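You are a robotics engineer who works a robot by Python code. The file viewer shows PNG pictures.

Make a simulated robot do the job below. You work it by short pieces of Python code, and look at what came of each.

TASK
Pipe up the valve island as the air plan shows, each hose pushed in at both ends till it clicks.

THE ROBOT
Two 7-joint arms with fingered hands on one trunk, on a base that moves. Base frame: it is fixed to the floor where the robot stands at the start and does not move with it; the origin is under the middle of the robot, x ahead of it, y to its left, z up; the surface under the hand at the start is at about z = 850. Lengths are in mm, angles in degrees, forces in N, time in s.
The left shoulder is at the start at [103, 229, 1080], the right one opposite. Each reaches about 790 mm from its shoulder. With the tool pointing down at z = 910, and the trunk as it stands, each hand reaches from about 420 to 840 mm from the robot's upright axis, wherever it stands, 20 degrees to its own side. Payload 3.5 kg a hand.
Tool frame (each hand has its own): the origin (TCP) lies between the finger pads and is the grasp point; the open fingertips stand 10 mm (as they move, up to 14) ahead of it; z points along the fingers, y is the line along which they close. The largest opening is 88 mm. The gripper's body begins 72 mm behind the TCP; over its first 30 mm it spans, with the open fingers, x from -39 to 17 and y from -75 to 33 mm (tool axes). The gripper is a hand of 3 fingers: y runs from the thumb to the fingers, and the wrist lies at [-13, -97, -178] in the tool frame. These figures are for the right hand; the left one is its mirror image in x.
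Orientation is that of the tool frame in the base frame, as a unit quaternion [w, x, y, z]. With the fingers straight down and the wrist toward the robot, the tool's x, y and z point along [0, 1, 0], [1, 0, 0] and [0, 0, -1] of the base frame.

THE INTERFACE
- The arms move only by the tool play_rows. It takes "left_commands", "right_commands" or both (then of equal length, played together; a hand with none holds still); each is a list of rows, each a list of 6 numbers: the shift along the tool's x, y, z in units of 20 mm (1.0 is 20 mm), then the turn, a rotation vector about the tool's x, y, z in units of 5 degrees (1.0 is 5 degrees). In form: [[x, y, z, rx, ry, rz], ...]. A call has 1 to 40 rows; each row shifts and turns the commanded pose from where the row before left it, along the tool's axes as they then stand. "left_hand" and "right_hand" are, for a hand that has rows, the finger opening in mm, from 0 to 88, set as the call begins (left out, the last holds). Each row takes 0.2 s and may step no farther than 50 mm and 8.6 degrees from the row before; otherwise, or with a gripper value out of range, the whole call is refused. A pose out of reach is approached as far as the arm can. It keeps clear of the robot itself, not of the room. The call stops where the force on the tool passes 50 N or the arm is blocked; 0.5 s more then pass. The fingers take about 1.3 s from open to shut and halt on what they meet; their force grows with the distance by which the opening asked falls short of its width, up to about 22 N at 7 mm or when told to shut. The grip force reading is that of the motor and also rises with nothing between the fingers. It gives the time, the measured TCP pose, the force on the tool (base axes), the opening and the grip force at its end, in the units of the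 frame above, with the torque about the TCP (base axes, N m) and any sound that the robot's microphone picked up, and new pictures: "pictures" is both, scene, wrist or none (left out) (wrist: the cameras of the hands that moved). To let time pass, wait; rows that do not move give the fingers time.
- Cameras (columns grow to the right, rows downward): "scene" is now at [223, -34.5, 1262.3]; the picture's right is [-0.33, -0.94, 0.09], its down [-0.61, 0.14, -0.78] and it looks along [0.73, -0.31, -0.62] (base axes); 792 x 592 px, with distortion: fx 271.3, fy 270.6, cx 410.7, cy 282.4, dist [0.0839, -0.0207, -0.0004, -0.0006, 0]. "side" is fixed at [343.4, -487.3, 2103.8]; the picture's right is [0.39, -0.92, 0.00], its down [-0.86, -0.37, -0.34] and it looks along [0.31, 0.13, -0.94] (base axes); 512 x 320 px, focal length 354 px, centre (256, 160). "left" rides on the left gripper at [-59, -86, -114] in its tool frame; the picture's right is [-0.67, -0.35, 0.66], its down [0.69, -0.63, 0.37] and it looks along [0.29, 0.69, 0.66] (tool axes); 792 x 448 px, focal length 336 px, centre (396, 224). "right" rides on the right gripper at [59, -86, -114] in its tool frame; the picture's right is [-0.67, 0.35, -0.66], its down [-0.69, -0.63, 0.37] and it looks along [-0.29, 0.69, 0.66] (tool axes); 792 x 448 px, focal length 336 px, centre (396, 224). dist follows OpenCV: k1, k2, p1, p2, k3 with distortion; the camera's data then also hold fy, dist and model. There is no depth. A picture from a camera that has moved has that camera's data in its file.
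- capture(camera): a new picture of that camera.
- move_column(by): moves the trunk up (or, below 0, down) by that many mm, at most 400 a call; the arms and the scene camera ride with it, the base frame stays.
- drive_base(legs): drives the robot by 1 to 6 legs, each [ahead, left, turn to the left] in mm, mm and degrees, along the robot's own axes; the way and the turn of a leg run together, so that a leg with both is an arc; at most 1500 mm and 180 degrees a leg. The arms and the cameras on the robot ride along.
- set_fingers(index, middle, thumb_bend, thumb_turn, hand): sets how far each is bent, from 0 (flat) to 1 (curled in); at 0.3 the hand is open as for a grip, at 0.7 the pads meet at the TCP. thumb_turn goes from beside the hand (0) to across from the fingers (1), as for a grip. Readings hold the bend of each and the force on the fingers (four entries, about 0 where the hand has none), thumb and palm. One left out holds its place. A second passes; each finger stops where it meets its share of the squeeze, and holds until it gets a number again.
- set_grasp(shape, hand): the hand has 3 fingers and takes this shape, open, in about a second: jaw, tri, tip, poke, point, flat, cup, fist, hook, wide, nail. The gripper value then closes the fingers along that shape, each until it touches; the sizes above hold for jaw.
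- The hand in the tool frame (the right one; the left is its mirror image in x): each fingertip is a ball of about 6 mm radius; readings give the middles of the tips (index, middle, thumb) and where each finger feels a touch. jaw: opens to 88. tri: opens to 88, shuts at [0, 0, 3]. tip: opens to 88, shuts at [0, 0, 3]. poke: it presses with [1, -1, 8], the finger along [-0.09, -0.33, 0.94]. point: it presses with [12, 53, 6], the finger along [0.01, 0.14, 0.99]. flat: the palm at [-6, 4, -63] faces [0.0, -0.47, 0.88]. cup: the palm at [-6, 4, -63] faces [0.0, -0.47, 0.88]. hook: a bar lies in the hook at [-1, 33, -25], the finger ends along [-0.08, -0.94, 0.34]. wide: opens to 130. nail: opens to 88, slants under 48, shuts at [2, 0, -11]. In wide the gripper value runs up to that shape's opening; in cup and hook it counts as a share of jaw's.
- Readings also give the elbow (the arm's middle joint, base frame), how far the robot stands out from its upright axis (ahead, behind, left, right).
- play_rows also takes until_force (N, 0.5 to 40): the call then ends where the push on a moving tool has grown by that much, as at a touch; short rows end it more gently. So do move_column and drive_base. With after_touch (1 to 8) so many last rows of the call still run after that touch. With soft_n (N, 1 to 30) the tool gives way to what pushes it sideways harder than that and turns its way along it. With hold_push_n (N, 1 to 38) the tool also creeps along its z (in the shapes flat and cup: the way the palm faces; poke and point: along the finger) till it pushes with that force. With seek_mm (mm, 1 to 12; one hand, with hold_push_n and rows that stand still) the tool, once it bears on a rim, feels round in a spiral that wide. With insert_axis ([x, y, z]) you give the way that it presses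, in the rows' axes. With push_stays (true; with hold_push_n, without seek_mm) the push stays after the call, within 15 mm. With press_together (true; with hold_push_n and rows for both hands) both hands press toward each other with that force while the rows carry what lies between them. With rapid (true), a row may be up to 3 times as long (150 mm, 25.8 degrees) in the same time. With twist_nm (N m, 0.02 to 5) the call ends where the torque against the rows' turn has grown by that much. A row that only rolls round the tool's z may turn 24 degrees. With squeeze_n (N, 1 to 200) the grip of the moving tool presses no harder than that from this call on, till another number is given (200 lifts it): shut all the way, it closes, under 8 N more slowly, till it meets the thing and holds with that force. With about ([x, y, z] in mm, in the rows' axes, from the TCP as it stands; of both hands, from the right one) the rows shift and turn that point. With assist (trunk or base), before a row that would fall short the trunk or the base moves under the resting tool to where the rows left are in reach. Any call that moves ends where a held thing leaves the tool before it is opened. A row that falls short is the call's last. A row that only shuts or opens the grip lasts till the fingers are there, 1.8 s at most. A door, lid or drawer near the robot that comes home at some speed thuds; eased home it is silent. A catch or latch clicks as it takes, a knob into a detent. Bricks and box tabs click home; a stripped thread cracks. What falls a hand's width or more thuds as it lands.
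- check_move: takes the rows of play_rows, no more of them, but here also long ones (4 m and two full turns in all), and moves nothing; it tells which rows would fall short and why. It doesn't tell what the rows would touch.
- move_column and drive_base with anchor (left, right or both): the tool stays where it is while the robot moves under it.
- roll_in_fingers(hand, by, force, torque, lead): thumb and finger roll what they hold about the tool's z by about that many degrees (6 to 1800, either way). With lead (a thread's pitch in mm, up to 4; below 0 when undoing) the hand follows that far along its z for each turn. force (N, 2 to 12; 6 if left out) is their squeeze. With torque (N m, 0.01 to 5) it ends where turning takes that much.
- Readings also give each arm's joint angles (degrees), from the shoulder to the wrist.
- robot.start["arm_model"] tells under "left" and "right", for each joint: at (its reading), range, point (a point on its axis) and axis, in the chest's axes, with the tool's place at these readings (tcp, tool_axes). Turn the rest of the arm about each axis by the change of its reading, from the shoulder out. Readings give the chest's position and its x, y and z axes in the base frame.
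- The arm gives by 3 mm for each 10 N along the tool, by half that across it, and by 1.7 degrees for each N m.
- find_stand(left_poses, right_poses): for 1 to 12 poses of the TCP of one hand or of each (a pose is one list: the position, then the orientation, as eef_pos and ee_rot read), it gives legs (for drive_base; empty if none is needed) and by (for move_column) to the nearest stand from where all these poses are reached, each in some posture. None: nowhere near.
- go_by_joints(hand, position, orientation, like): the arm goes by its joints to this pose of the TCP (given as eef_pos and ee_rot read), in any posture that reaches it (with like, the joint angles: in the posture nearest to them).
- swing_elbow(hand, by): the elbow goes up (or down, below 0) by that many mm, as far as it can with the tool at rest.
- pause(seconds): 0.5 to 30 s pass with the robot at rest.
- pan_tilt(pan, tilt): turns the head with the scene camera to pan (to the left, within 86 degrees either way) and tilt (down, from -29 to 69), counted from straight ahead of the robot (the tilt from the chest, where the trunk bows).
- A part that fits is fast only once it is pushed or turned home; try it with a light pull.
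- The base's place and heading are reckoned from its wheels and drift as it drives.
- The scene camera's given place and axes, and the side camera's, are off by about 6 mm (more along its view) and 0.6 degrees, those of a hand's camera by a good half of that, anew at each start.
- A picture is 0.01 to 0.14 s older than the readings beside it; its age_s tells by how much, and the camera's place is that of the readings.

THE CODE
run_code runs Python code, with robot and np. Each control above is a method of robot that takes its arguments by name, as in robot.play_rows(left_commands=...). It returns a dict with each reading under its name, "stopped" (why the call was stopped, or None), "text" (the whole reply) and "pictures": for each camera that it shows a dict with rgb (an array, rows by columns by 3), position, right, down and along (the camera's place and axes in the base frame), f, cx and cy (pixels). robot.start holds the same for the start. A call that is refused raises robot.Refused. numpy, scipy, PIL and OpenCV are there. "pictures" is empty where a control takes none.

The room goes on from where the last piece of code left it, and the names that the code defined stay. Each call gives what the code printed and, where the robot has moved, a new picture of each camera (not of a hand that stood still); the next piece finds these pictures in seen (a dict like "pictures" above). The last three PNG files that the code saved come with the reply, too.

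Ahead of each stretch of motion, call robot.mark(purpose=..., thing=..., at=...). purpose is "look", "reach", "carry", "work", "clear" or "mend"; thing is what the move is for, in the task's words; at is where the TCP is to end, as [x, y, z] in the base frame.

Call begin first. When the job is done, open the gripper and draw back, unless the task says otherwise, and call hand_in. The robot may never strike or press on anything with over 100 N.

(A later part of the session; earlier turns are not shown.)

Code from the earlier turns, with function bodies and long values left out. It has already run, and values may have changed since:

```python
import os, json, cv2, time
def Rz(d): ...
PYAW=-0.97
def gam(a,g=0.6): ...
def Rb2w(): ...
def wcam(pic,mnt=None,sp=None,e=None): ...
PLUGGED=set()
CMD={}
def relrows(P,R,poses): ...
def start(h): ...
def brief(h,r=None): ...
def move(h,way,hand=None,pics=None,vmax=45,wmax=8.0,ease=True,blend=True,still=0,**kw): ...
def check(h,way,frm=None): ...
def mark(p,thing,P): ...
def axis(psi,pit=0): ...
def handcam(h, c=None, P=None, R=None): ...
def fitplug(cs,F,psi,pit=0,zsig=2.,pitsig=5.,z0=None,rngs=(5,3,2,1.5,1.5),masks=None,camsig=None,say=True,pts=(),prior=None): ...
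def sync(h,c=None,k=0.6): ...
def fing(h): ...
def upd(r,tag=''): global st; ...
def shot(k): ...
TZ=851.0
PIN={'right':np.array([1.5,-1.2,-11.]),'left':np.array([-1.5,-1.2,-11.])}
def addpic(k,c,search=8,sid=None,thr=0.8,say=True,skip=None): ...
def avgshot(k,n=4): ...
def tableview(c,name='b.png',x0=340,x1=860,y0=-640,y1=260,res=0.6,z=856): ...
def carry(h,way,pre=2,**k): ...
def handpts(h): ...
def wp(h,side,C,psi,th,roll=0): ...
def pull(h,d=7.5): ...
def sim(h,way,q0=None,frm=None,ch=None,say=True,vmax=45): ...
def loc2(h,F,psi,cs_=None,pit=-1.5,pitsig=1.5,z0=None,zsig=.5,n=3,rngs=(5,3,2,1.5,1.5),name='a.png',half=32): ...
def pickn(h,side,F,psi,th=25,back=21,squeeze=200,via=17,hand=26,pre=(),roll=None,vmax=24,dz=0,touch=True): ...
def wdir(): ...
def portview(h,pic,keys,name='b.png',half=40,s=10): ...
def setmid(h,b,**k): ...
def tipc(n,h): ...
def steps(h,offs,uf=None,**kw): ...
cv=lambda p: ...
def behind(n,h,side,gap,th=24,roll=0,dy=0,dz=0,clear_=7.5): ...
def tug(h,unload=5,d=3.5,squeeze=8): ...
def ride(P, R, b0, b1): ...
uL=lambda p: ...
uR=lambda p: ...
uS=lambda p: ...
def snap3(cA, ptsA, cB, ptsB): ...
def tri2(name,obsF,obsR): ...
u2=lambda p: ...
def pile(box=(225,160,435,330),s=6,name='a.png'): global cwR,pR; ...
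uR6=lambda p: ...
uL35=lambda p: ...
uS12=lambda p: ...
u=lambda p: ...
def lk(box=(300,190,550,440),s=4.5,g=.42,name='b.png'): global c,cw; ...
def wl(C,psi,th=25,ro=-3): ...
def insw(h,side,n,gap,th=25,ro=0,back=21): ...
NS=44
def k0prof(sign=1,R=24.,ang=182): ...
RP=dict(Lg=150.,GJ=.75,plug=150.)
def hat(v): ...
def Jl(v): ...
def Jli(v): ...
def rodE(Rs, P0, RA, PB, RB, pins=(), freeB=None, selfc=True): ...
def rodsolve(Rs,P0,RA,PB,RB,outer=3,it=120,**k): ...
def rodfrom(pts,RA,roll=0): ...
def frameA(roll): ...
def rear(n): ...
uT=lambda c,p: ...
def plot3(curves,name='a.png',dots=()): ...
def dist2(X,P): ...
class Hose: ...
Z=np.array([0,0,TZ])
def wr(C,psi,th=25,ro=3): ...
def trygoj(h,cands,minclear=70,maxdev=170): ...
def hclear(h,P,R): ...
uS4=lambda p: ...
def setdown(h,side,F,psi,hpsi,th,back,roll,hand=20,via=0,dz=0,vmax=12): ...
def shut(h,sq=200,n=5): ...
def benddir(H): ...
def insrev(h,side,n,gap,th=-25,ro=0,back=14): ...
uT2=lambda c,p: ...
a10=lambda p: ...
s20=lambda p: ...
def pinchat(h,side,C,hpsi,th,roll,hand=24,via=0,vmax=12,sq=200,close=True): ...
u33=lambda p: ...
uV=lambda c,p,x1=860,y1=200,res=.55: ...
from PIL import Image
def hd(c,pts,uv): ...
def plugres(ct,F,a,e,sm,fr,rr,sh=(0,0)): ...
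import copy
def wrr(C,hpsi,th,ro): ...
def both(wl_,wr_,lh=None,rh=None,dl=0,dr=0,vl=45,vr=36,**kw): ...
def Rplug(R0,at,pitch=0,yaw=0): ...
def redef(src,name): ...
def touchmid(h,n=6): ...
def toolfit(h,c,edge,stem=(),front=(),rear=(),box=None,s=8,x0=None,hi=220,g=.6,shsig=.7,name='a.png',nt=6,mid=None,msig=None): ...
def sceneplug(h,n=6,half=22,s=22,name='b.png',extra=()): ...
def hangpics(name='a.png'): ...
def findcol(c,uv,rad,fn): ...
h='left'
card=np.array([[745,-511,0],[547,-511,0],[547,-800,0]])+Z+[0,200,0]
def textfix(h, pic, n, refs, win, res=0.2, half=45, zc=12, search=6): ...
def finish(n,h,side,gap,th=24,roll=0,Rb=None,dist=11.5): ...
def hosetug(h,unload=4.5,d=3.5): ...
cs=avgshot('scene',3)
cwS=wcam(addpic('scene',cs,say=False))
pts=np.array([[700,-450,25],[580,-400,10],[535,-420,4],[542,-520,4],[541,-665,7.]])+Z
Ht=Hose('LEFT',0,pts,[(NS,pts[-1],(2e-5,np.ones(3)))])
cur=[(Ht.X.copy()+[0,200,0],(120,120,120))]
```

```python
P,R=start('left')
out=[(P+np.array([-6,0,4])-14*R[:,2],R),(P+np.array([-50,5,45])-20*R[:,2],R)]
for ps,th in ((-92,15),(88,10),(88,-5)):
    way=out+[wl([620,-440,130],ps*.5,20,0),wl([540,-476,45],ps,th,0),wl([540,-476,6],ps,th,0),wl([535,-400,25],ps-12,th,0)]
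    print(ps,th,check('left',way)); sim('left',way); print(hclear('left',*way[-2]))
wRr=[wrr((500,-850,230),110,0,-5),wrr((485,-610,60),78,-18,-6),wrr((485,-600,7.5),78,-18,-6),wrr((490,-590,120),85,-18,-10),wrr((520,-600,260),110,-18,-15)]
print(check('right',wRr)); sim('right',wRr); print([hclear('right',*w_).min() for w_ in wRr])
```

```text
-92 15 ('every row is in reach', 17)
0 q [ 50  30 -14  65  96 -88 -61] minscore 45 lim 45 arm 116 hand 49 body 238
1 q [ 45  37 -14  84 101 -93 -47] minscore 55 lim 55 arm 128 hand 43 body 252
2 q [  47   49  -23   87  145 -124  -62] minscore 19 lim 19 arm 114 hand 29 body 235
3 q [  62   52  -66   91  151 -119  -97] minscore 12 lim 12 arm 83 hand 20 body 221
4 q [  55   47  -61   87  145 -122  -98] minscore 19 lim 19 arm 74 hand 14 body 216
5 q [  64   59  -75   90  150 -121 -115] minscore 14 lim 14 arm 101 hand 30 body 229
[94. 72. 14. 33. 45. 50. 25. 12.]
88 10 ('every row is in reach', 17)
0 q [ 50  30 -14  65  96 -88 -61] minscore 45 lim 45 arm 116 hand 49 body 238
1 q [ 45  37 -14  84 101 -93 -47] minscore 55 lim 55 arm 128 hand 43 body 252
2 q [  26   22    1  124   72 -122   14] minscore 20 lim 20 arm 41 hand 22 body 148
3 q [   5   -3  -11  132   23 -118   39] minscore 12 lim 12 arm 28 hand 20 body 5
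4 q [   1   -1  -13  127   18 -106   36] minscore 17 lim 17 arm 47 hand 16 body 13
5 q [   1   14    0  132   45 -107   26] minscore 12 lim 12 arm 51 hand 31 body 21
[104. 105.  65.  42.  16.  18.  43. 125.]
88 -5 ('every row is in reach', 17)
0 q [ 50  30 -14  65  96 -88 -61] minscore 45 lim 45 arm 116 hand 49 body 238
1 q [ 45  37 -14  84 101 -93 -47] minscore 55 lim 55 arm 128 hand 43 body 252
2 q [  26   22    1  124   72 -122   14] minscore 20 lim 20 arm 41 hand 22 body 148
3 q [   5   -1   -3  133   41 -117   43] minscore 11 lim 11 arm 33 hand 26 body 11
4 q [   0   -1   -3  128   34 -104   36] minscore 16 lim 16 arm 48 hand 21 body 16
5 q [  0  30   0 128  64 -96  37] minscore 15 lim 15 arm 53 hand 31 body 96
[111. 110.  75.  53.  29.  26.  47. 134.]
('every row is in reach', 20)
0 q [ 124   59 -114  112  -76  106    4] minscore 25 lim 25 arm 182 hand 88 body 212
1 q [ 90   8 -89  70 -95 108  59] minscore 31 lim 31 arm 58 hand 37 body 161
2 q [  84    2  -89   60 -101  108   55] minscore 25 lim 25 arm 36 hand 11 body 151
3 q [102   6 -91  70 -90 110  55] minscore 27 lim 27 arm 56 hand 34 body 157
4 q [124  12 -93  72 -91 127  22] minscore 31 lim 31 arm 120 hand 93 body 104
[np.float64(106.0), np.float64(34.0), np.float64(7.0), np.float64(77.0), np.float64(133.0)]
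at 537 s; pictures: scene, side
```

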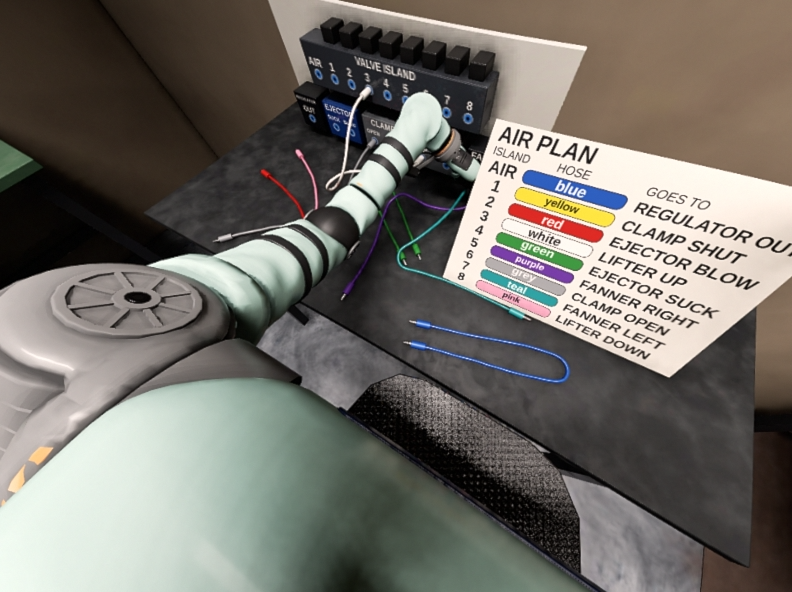

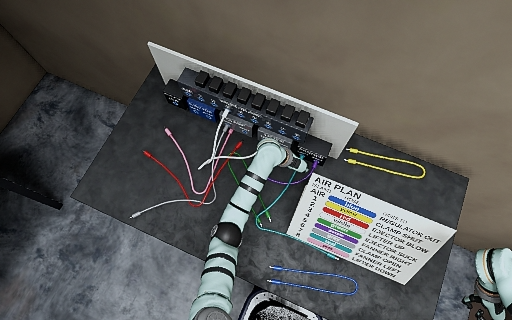

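```python
way=out+[wl([615,-425,130],-45,22,0),wl([538,-470,42],-84,22,0)]
print(check('left',way)); print([hclear('left',*w_).min() for w_ in way],hclear('left',*wl([538,-474,6],-84,22,0)))
mark('clear','teal hose',out[1][0])
r=upd(robot.play_rows(left_commands=[[0]*6]*2,left_hand=22))
mark('reach','teal hose',wl([538,-474,6],-84,22,0)[0])
r=both(way,[wrr((490,-830,200),100,-8,-5)],vl=38,vr=30)
h='left'; c=avgshot(h,3); cw=handcam(h,c,*sync(h,c)); cs=avgshot('scene',2); cwS=wcam(addpic('scene',cs,say=False))
Image.fromarray(cv2.resize(gam(c['rgb'],.6),None,fx=2,fy=2,interpolation=cv2.INTER_CUBIC)).save('b.png')
tableview(cw,'a.png',470,630,-580,-370,.2,TZ+5)
```

```text
('every row is in reach', 13)
[np.float64(49.0), np.float64(43.0), np.float64(69.0), np.float64(39.0)] [116.  95.  34.  45.  51.  52.  35.  48.]
left t=542.9 P=[ 536.1 -476.1  884.4] F=[-1.2  1.3  0.1] M=[ 0.   -0.03  0.  ] w=22.0 g=0.0 q=[  43   47  -38   93  151 -134  -83] el=[ 390. -245. 1044.] err=[-1.3 -0.5  1. ] 0.1deg
right t=542.9 P=[ 489.6 -829.8 1040.7] F=[-0.1 -0.2  0.5] M=[ 0.03  0.01 -0.01] w=22.8 g=0.1 q=[110  56 -99 113 -85 111  26] el=[  457. -1032.  1317.] err=[-0.2  0.3  0.9] 0.2deg
at 543 s; pictures: scene, right, left, side, b.png, a.png
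```

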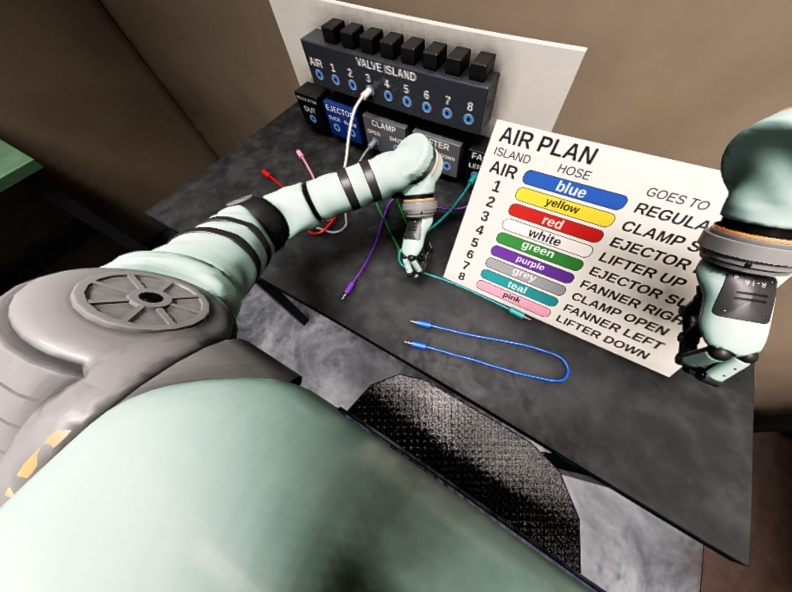

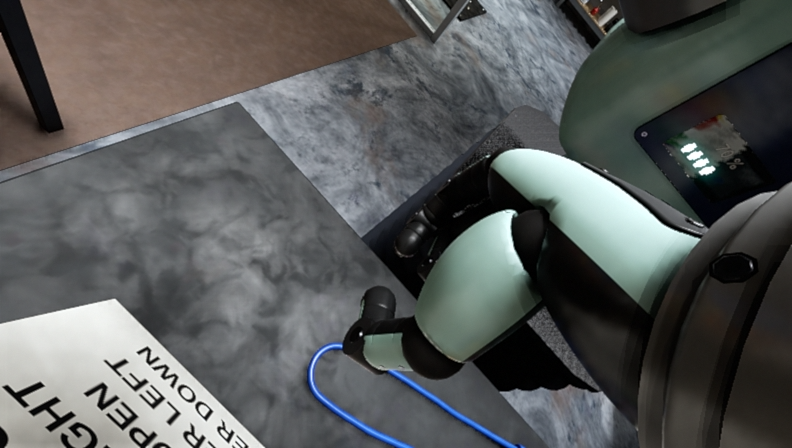

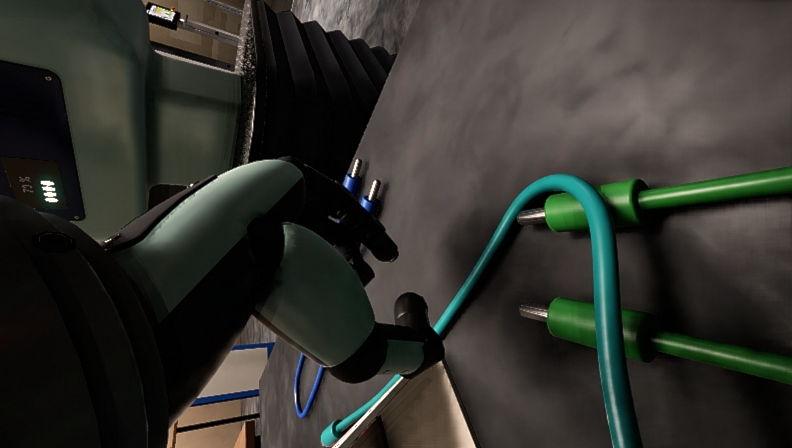

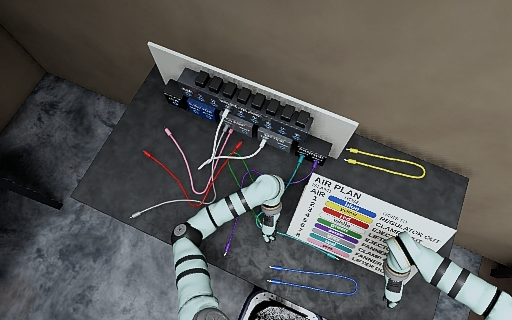

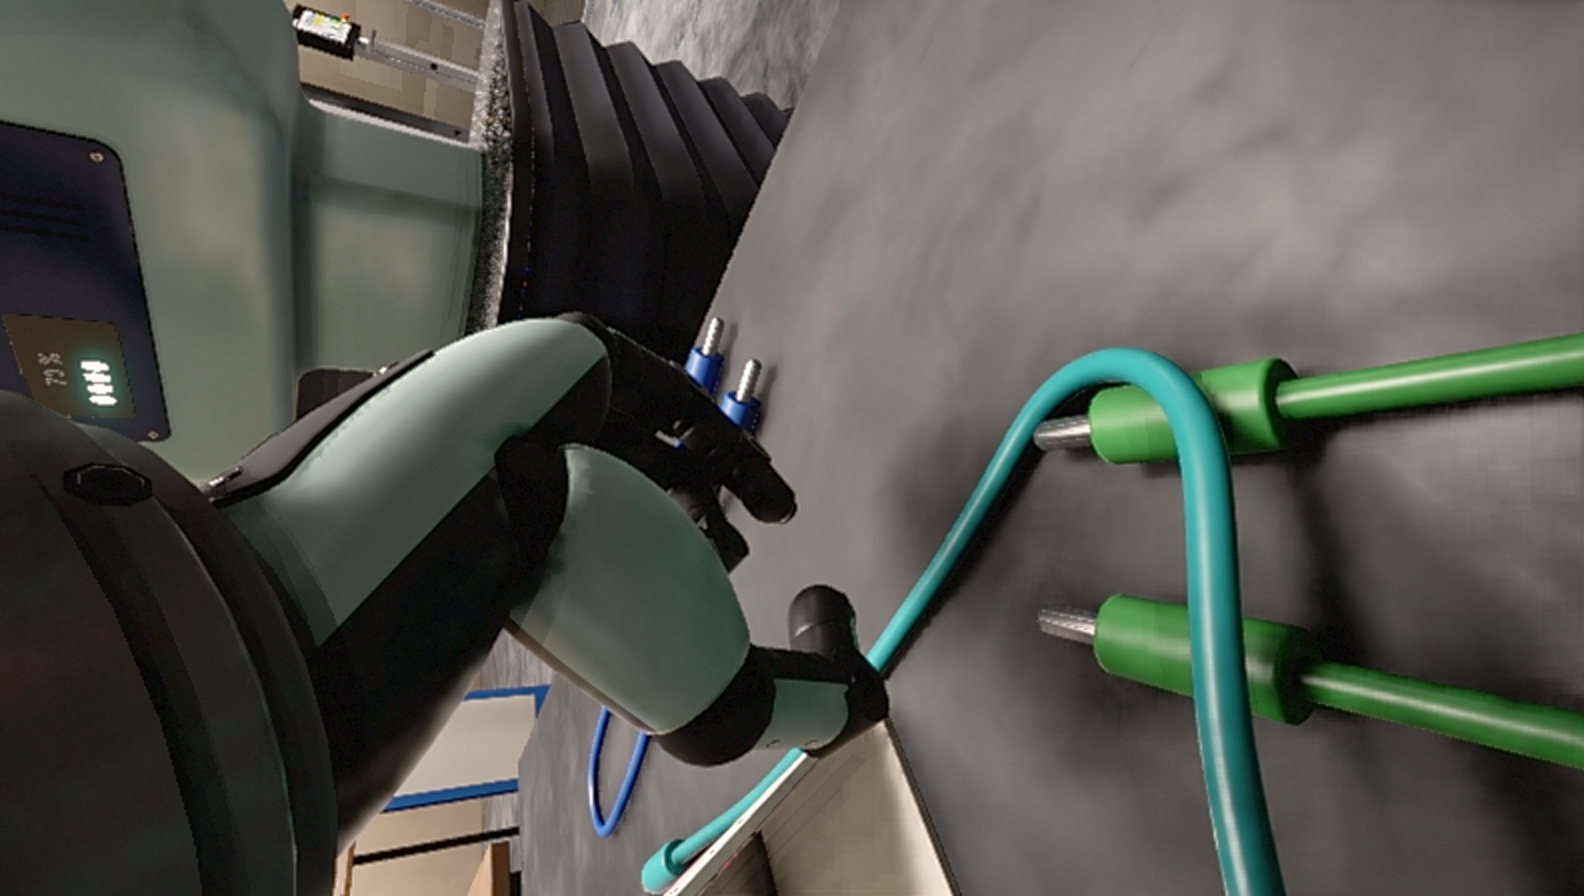

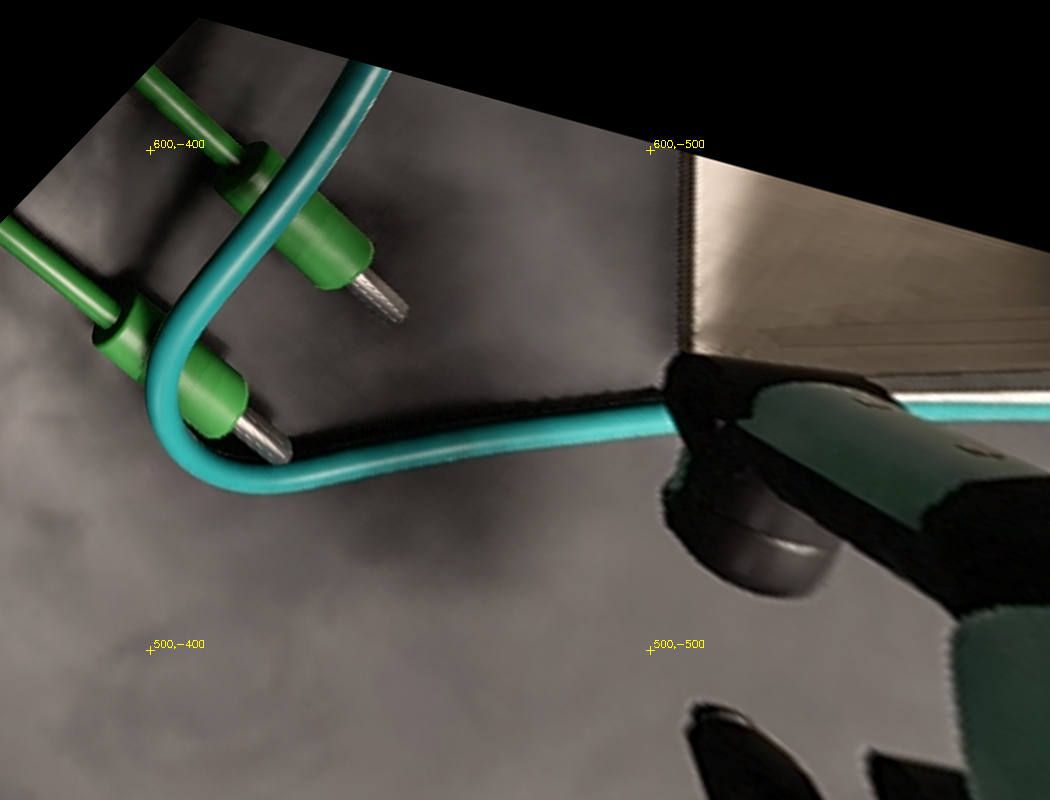

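```python
Pg,Rg=wl([543,-475,9.5],-83,22,-2)
r=move(h,[(Pg,Rg)],vmax=14,hand=18)
r=move(h,[(Pg-[0,0,6],Rg)],vmax=1.8,ease=False,until_force=2.2)
P,R=sync(h,shot(h),1.0); print('PIN',(P+R@PIN[h]-Z).round(1))
r=shut(h,20,5)
lk((300,190,550,440))
```

```text
left t=544.1 P=[ 541.2 -481.   850.2] F=[-0.1  0.6 -0.3] M=[0.01 0.   0.01] w=17.0 g=0.1 q=[  42   42  -38   87  147 -135  -86] el=[ 392. -262. 1026.] err=[-0.9 -0.3 -0.7] 0.1deg
   left joints allow a turn about the tool's z of : [110.0, -240.0]
left t=545.5 P=[ 542.2 -480.8  848.4] F=[ 1.  -0.1  0.4] M=[-0.02 -0.01  0.  ] w=18.3 g=0.1 q=[  41   42  -38   86  146 -134  -87] el=[ 388. -265. 1025.] err=[ 0.1 -0.1  3.5] 0.1deg
  STOPPED: stopped in row 4 (left hand): the force on the tool changed by as much as was asked; the commanded pose now lies on the row's line, as far along as the tool got
   left joints allow a turn about the tool's z of : [110.0, -240.0]
   stopped in row 4 (left hand) : the force on the tool changed by as much as was asked; the commanded pose now lies on the row's line, as far along as the tool got
PIN [ 542.6 -475.2    6.7]
left t=547.2 P=[ 541.4 -480.8  848.1] F=[0.4 0.3 3.3] M=[ 0.03 -0.01 -0.02] w=0.1 g=19.9 q=[  41   42  -38   86  147 -134  -87] el=[ 388. -266. 1024.] err=[-0.4  0.1 -0. ] 0.1deg
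   left_mean force : [-0.06, 0.04, 2.28]
   left_touch : [[-5.5, 1.3, -4.4], None, [-5.9, -6.6, -3.7]]
   right_mean force : [-0.06, -0.13, -0.09]
   left joints allow a turn about the tool's z of : [110.0, -240.0]
  tips [[-3.2, 4.9, -9.1], [7.2, -3.1, -43.2], [-2.4, -9.6, -10.9]] ff [0.5, 0.0, 0.1, 0.0, 2.6, 0.0] touch [[-5.5, 1.3, -4.4], None, [-5.9, -6.6, -3.7]]
PIN [ 542.9 -474.7    6.9]
at 547 s; pictures: scene, left, side, b.png
```

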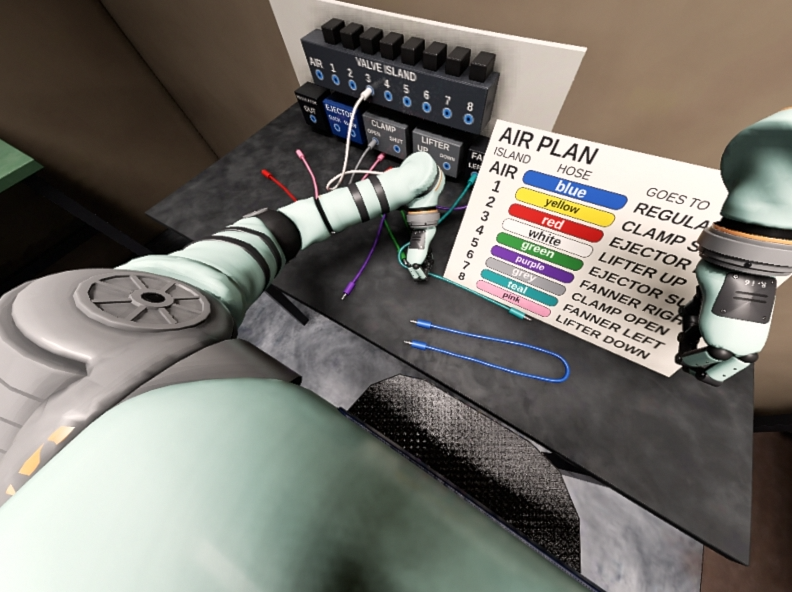

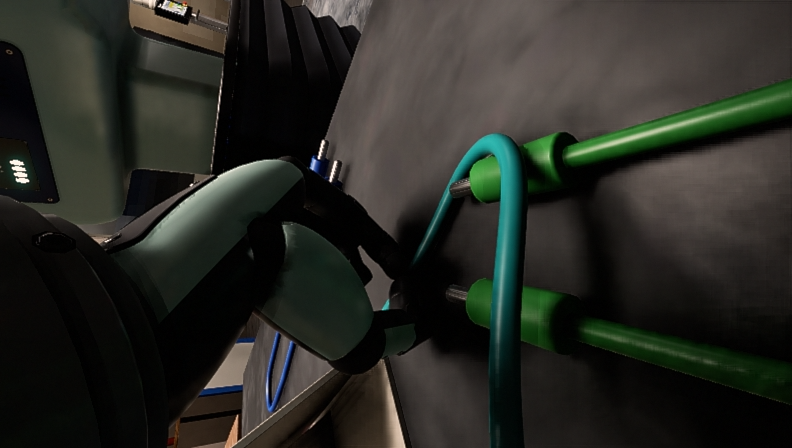

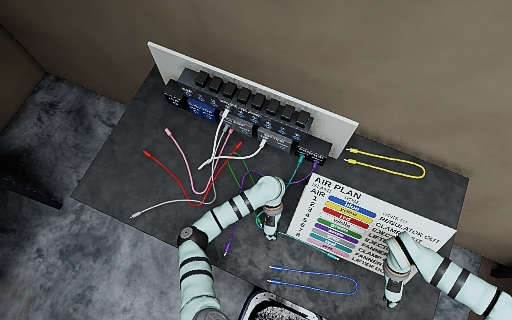

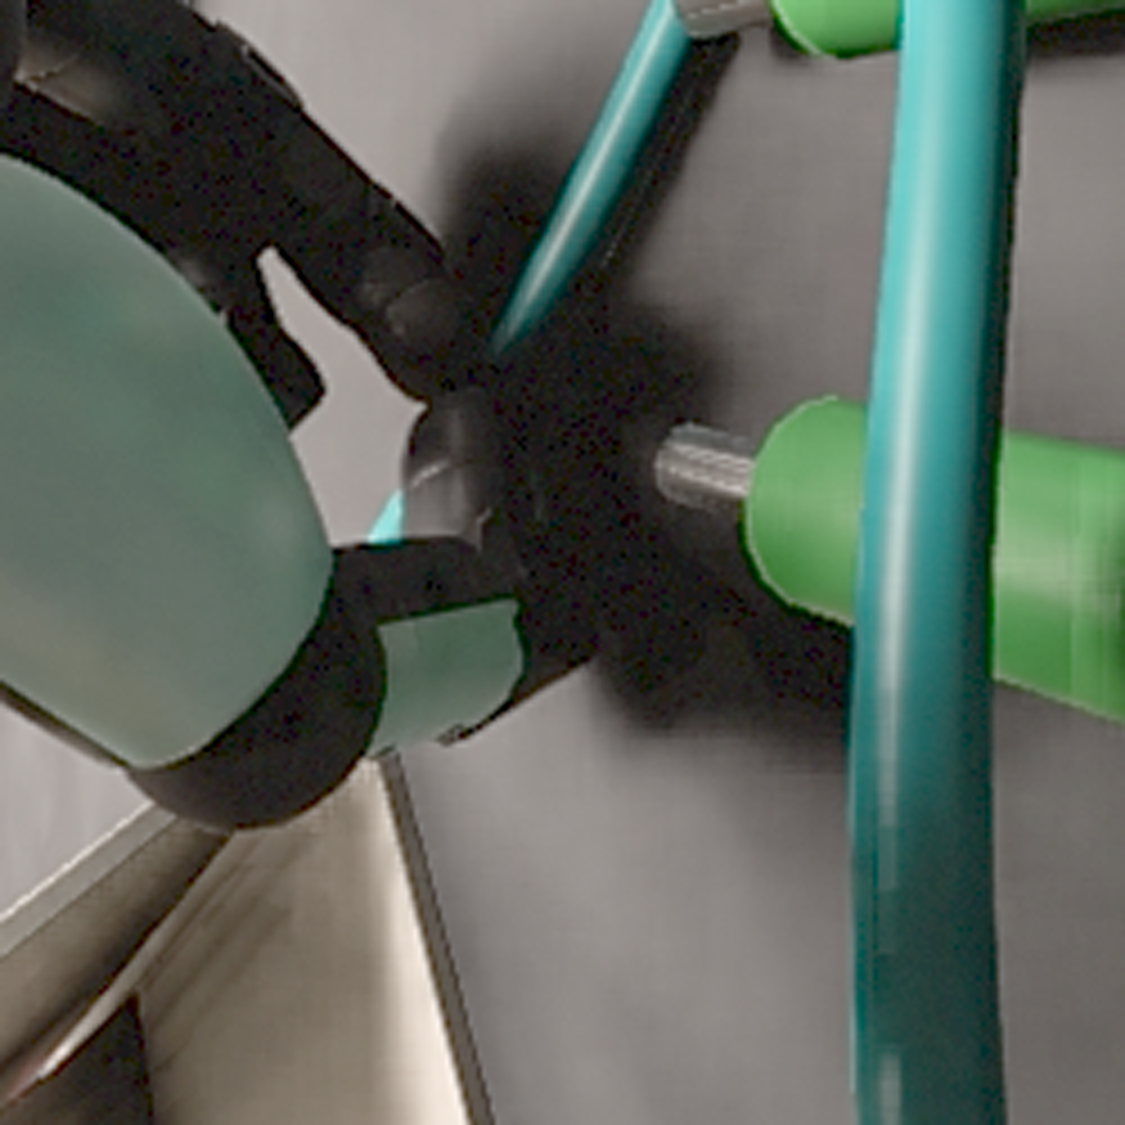

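```python
way=[wl([538,-468,30],-92,22,0),wl([533,-405,32],-103,22,2)]
print(check('left',way))
mark('carry','teal hose',way[-1][0])
r=carry(h,way,vmax=22)
cs=avgshot('scene',3); cwS=wcam(addpic('scene',cs,say=False)); tableview(cwS,'a.png',330,700,-850,-250,.45,TZ+6)
```

```text
('every row is in reach', 3)
rows 8
left t=550.0 P=[ 530.9 -410.5  872.9] F=[-0.1 -0.4 -0.3] M=[-0.01  0.01 -0.01] w=0.1 g=9.1 q=[  49   56  -51   90  155 -138 -105] el=[ 395. -219. 1086.] err=[-0.  -0.3 -0.4] 0.3deg
   left joints allow a turn about the tool's z of : [90.0, -150.0]
  tips [[-3.2, 4.9, -9.1], [6.5, -1.9, -49.2], [-1.2, -9.6, -10.1]] ff [0.0, 0.1, 0.0, 0.0, 0.1, 0.0] touch None
at 550 s; pictures: scene, left, side, a.png
```

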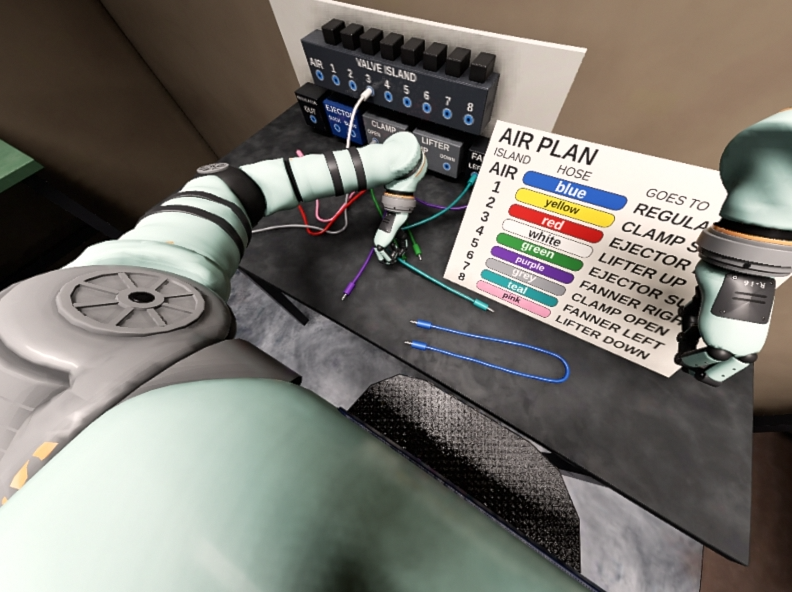

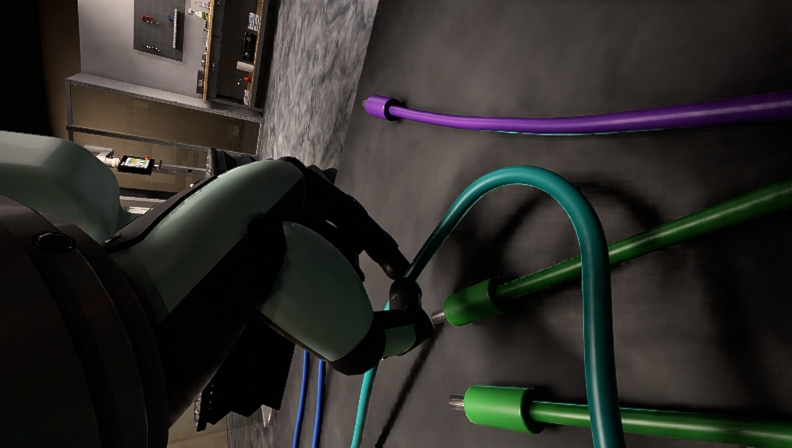

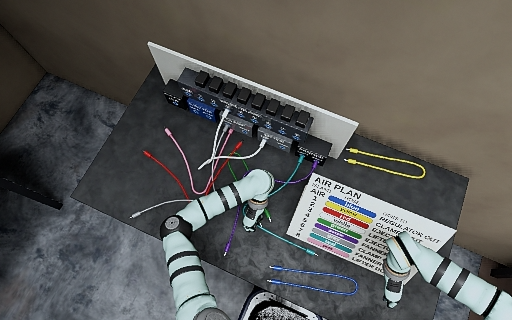

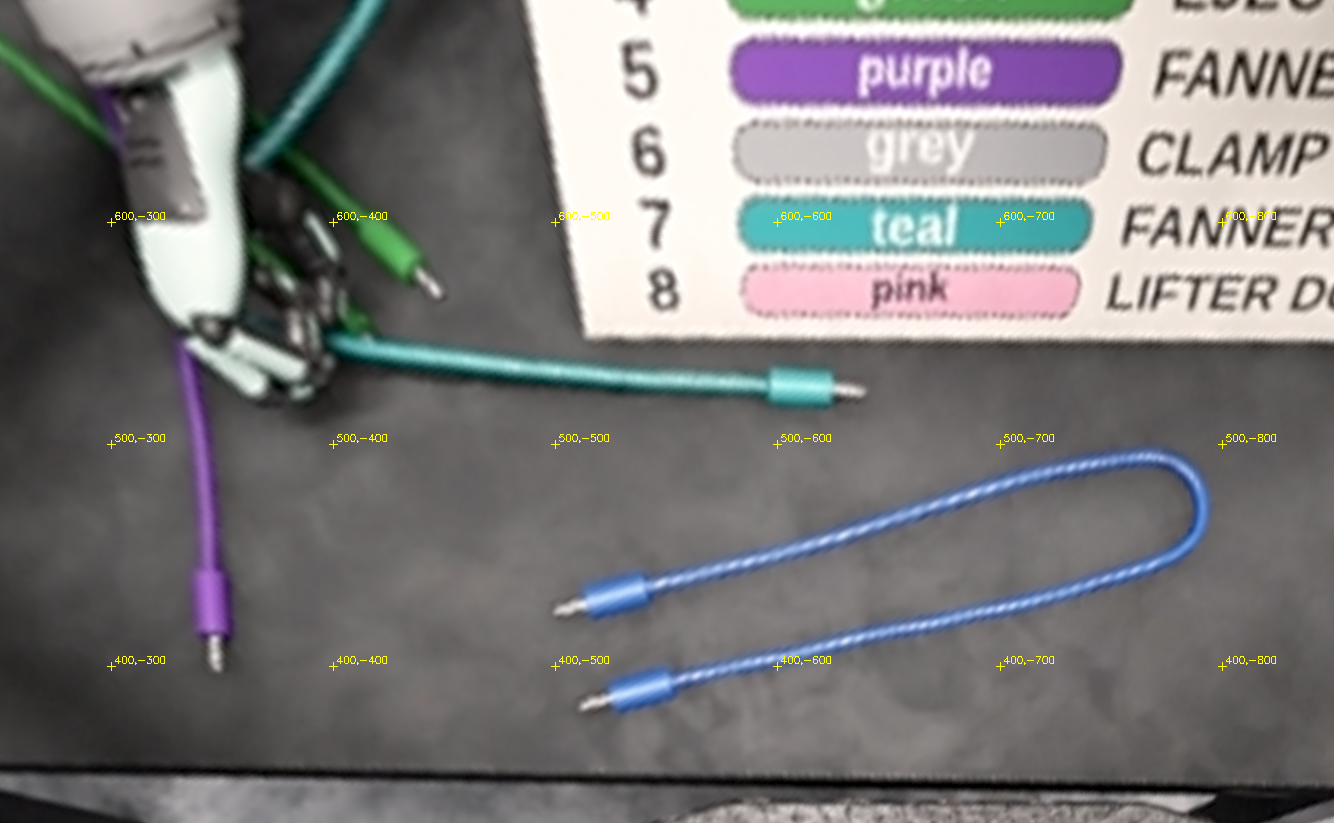

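```python
for way in ([wl([527,-388,34],-116,22,5)],[wl([527,-388,34],-116,16,8)]):
    t_,_=check('left',way); print(t_)
    if t_.startswith('every'): break
r=move(h,way,vmax=14,wmax=4)
cs=avgshot('scene',3); cwS=wcam(addpic('scene',cs,say=False)); tableview(cwS,'a.png',330,700,-850,-250,.45,TZ+6)
```

```text
every row is in reach
left t=551.5 P=[ 524.1 -393.5  874.4] F=[-0.6  0.2 -0.8] M=[-0.01  0.    0.01] w=0.1 g=9.1 q=[  52   60  -57   94  152 -138 -117] el=[ 392. -212. 1107.] err=[-0.1 -0.7 -0.9] 0.2deg
   left joints allow a turn about the tool's z of : [80.0, -170.0]
at 551 s; pictures: scene, left, side, a.png
```

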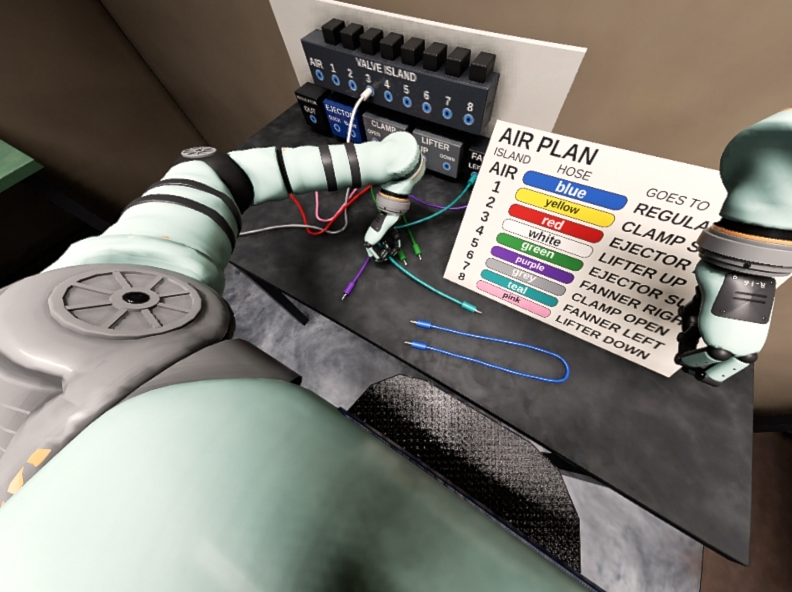

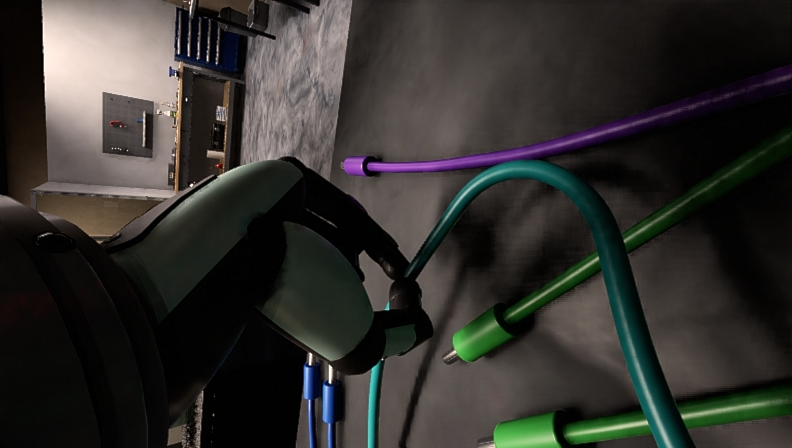

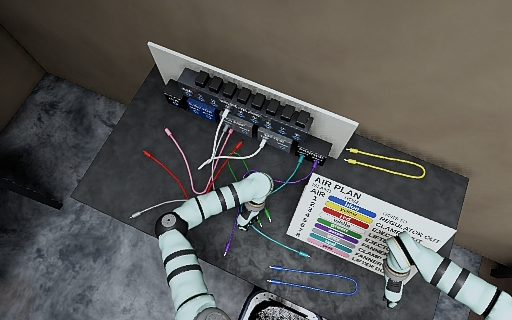

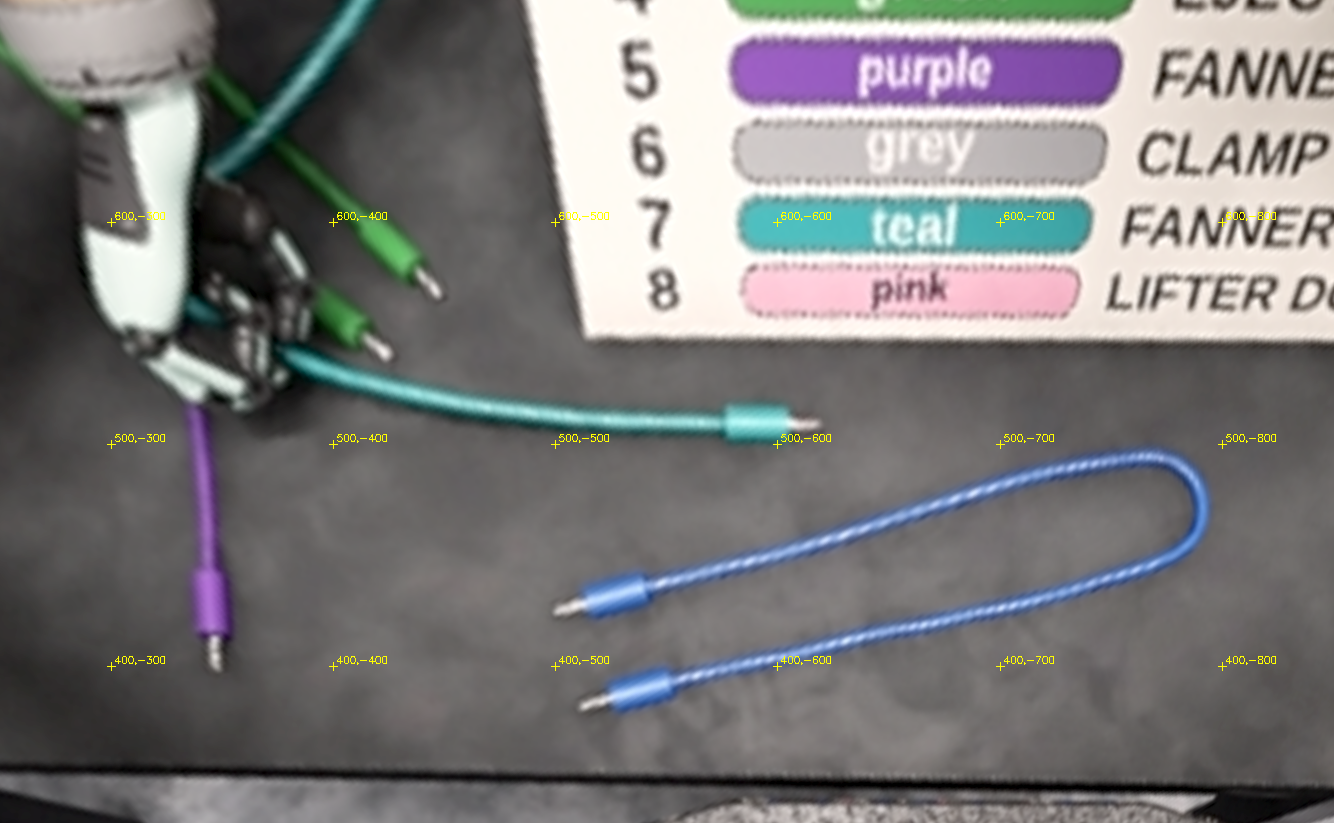

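```python
Fa,pa,pit=fitplug([cwS],np.array([509,-604,TZ+7.]),270,0,zsig=.5,pitsig=1.5)
C=Fa-16*axis(pa)-Z; C[2]=7.5; print(C)
def handballs(h,P,R):
    Hs=np.vstack([handpts(h),[[-13 if h=='right' else 13,-97,-178,48]]]); return P+Hs[:,:3]@R.T,Hs[:,3]
def handgap(PL,PR):
    A,ra=handballs('left',*PL); B,rb=handballs('right',*PR); return (np.linalg.norm(A[:,None]-B[None],axis=2)-ra[:,None]-rb[None]).min().round()
for hp in (90,100,110):
    for th in (-10,-18,-25):
        for ro in (-6,):
            w_=wrr(C,hp,th,ro); print(hp,th,ro,hclear('right',*w_),handgap(start('left'),w_))
```

```text
plug [ 510.7 -604.9  858. ] psi 272.5 pit -0.2 cam shifts [0. 0.]
[ 510.03 -588.91    7.5 ]
90 -10 -6 [ 6. 21. 18. 42. 58. 61.  5.  0.] 75.0
90 -18 -6 [ 8. 21. 15. 40. 56. 61.  5. -4.] 55.0
90 -25 -6 [ 9. 20. 12. 37. 54. 60.  4. -9.] 40.0
100 -10 -6 [ 1. 20. 23. 45. 60. 62.  7.  8.] 65.0
100 -18 -6 [ 6. 23. 22. 44. 59. 62.  7.  7.] 46.0
100 -25 -6 [ 9. 24. 20. 43. 58. 62.  6.  7.] 33.0
110 -10 -6 [-2. 21. 29. 49. 61. 62.  9. 17.] 57.0
110 -18 -6 [ 5. 26. 30. 49. 62. 62.  9. 20.] 42.0
110 -25 -6 [11. 29. 29. 49. 62. 63.  9. 25.] 25.0
at 551 s; pictures: none, as the robot has not moved
```

```python
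wayL=[wl([506,-392,30],-118,22,5)]; print(check('left',wayL))
wayR=[wrr((488,-680,120),96,-14,-6),wrr((490,-592,42),95,-18,-6)]; print(check('right',wayR),[hclear('right',*w_).min() for w_ in wayR],handgap(wayL[0],wayR[-1]))
mark('reach','teal hose',wrr((490,-590,7.5),95,-18,-6)[0])
r=both(wayL,wayR,rh=26,vl=7,vr=34)
h='right'; cs=avgshot('scene',2); cwS=wcam(addpic('scene',cs,say=False))
c=avgshot(h,3); cw=handcam(h,c,*sync(h,c)); tableview(cw,'a.png',430,570,-680,-500,.2,TZ+7)
```

```text
('every row is in reach', 1)
('every row is in reach', 7) [np.float64(79.0), np.float64(36.0)] 43.0
left t=554.0 P=[ 502.5 -397.6  869.7] F=[ 0.2  0.7 -0.7] M=[-0.03  0.02 -0.03] w=0.1 g=9.1 q=[  49   61  -56   99  150 -136 -117] el=[ 384. -204. 1102.] err=[-0.6 -0.9 -1.6] 0.1deg
right t=554.0 P=[ 489.8 -594.1  884.1] F=[ 0.2 -0.5 -0.5] M=[-0.03  0.01  0.04] w=25.8 g=0.1 q=[  97   -2 -101   60  -88  109   39] el=[ 479. -770. 1178.] err=[-0.4 -0.1  2.1] 0.3deg
at 554 s; pictures: scene, right, left, side, a.png
```

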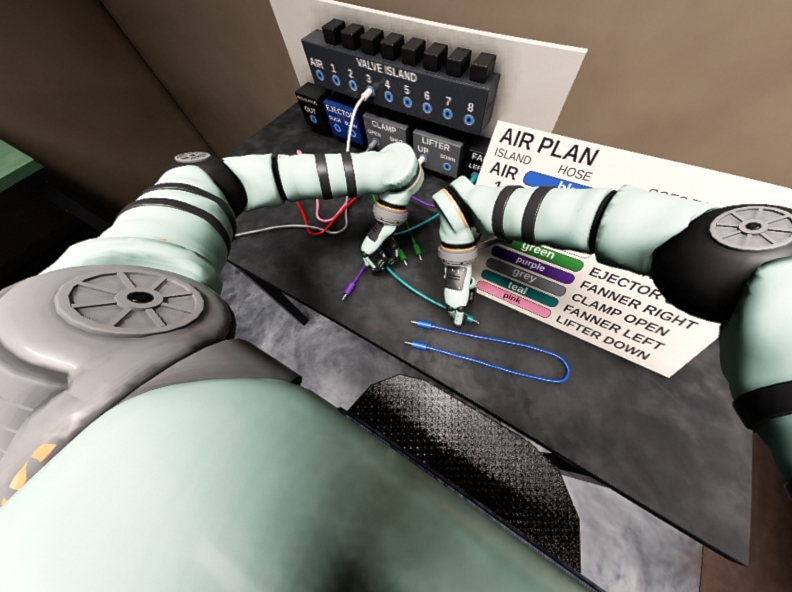

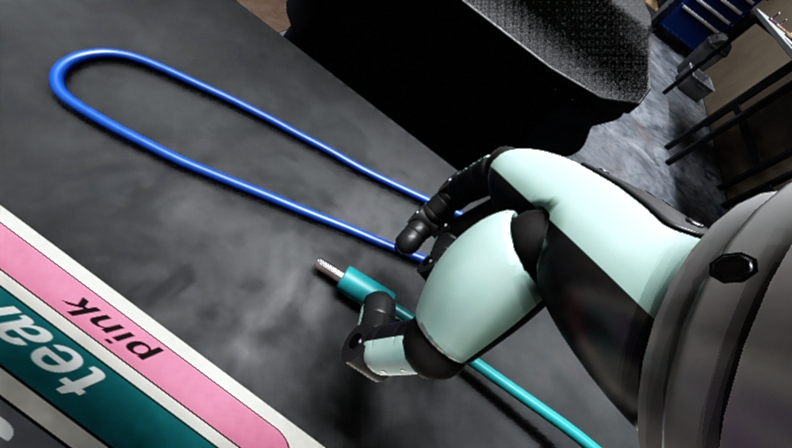

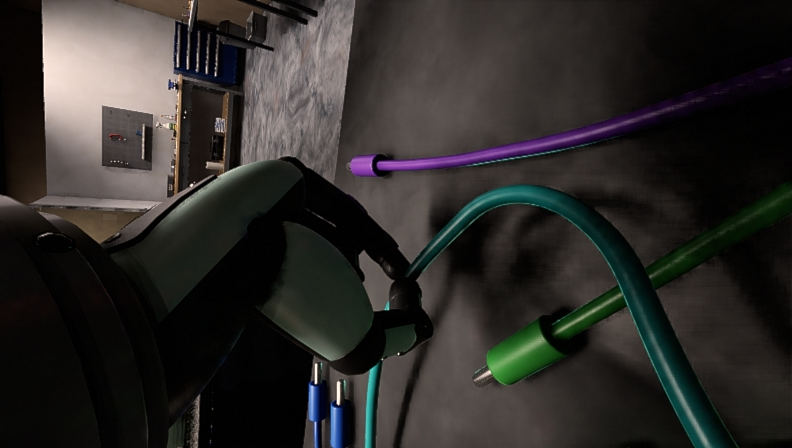

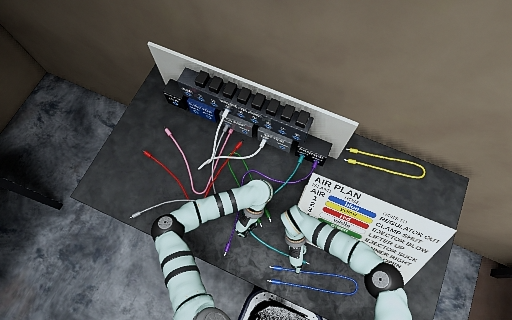

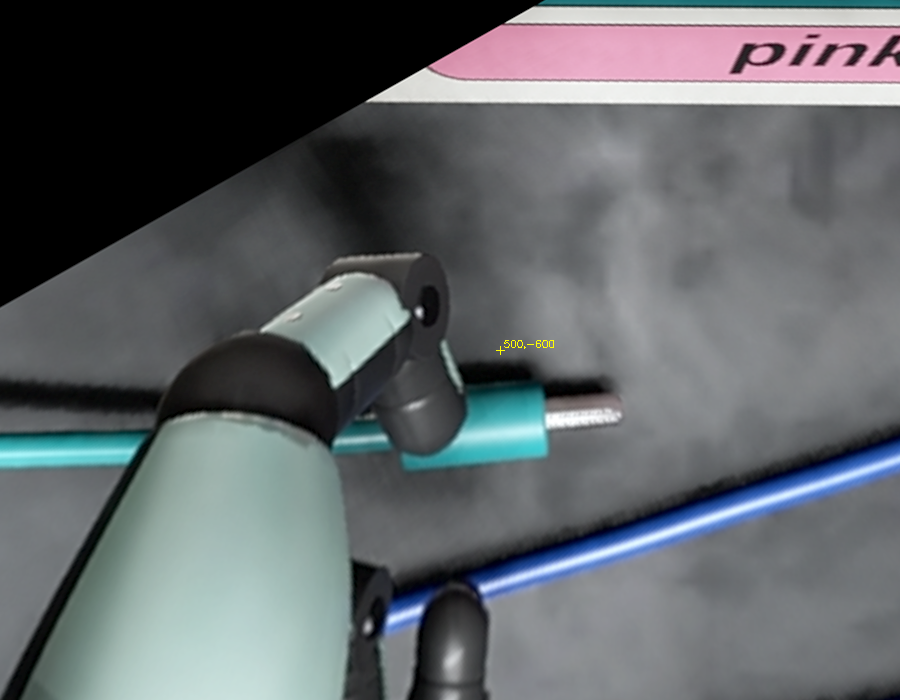

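```python
F2,p2,pit=loc2(h,np.array([485.5,-609,TZ+7]),273,cwS,pit=-5,pitsig=4,zsig=.7)
C=F2-17*axis(p2,pit); print(C-Z,hclear('right',*wp(h,1,C,p2-180,-18,-4)))
```

```text
plug [ 486.2 -608.4  858.1] psi 271.9 pit -4.2 cam shifts [-0.  -0.  -0.1 -0.1]
[ 485.69 -591.47    8.3 ] [24. 38. 35. 60. 77. 84. 25. 13.]
at 554 s; pictures: a.png
```

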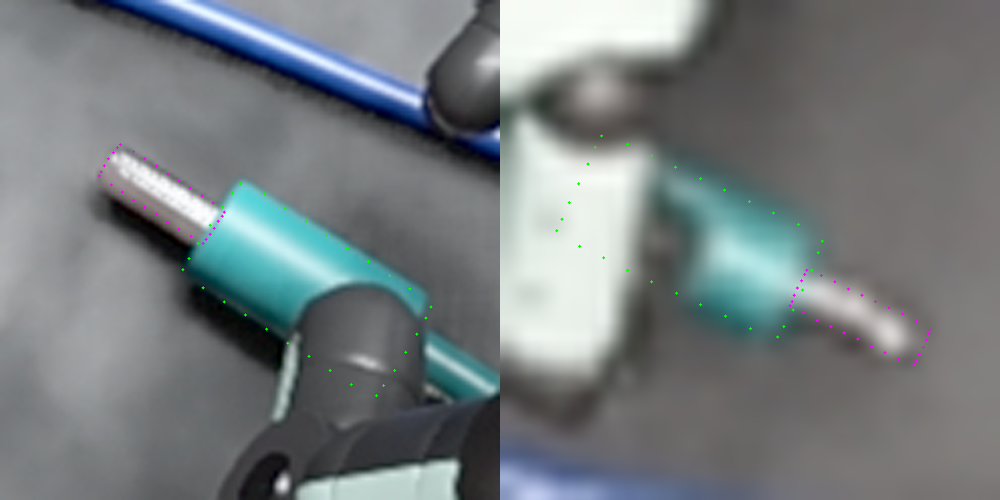

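```python
r=pinchat(h,1,C+[0,0,1.3],p2-180,-18,-4,hand=26,vmax=13)
```

```text
right t=555.3 P=[ 484.1 -592.7  851.3] F=[ 0.6 -0.2  0.7] M=[-0.01  0.01  0.  ] w=25.8 g=0.1 q=[ 89  -4 -97  54 -96 112  38] el=[ 473. -769. 1139.] err=[-1.2  0.8  1.7] 0.3deg
   right joints allow a turn about the tool's z of : [100.0, -20.0]
PIN [ 485.9 -590.9    9.7] off [-0.2 -0.6 -0.1] touch None
right t=557.2 P=[ 484.  -592.5  851.8] F=[-0.6  1.6  1.5] M=[0.02 0.01 0.  ] w=5.4 g=22.0 q=[ 90  -4 -97  54 -96 112  38] el=[ 472. -770. 1141.] err=[-1.5  0.4  2.1] 0.1deg
   left_mean force : [0.48, -0.25, -0.1]
   right_mean force : [-0.18, 0.25, 0.89]
   right_touch : [[2.9, 4.4, -7.1], None, [2.1, -9.7, -7.3]]
   right joints allow a turn about the tool's z of : [100.0, -20.0]
  tips [[3.2, 7.5, -9.8], [-6.9, -3.6, -45.4], [2.9, -13.5, -10.9]] ff [18.9, 0.0, 0.1, 0.0, 19.2, 0.1] touch [[2.9, 4.4, -7.1], None, [2.1, -9.7, -7.3]]
at 557 s; pictures: scene, right, side
```

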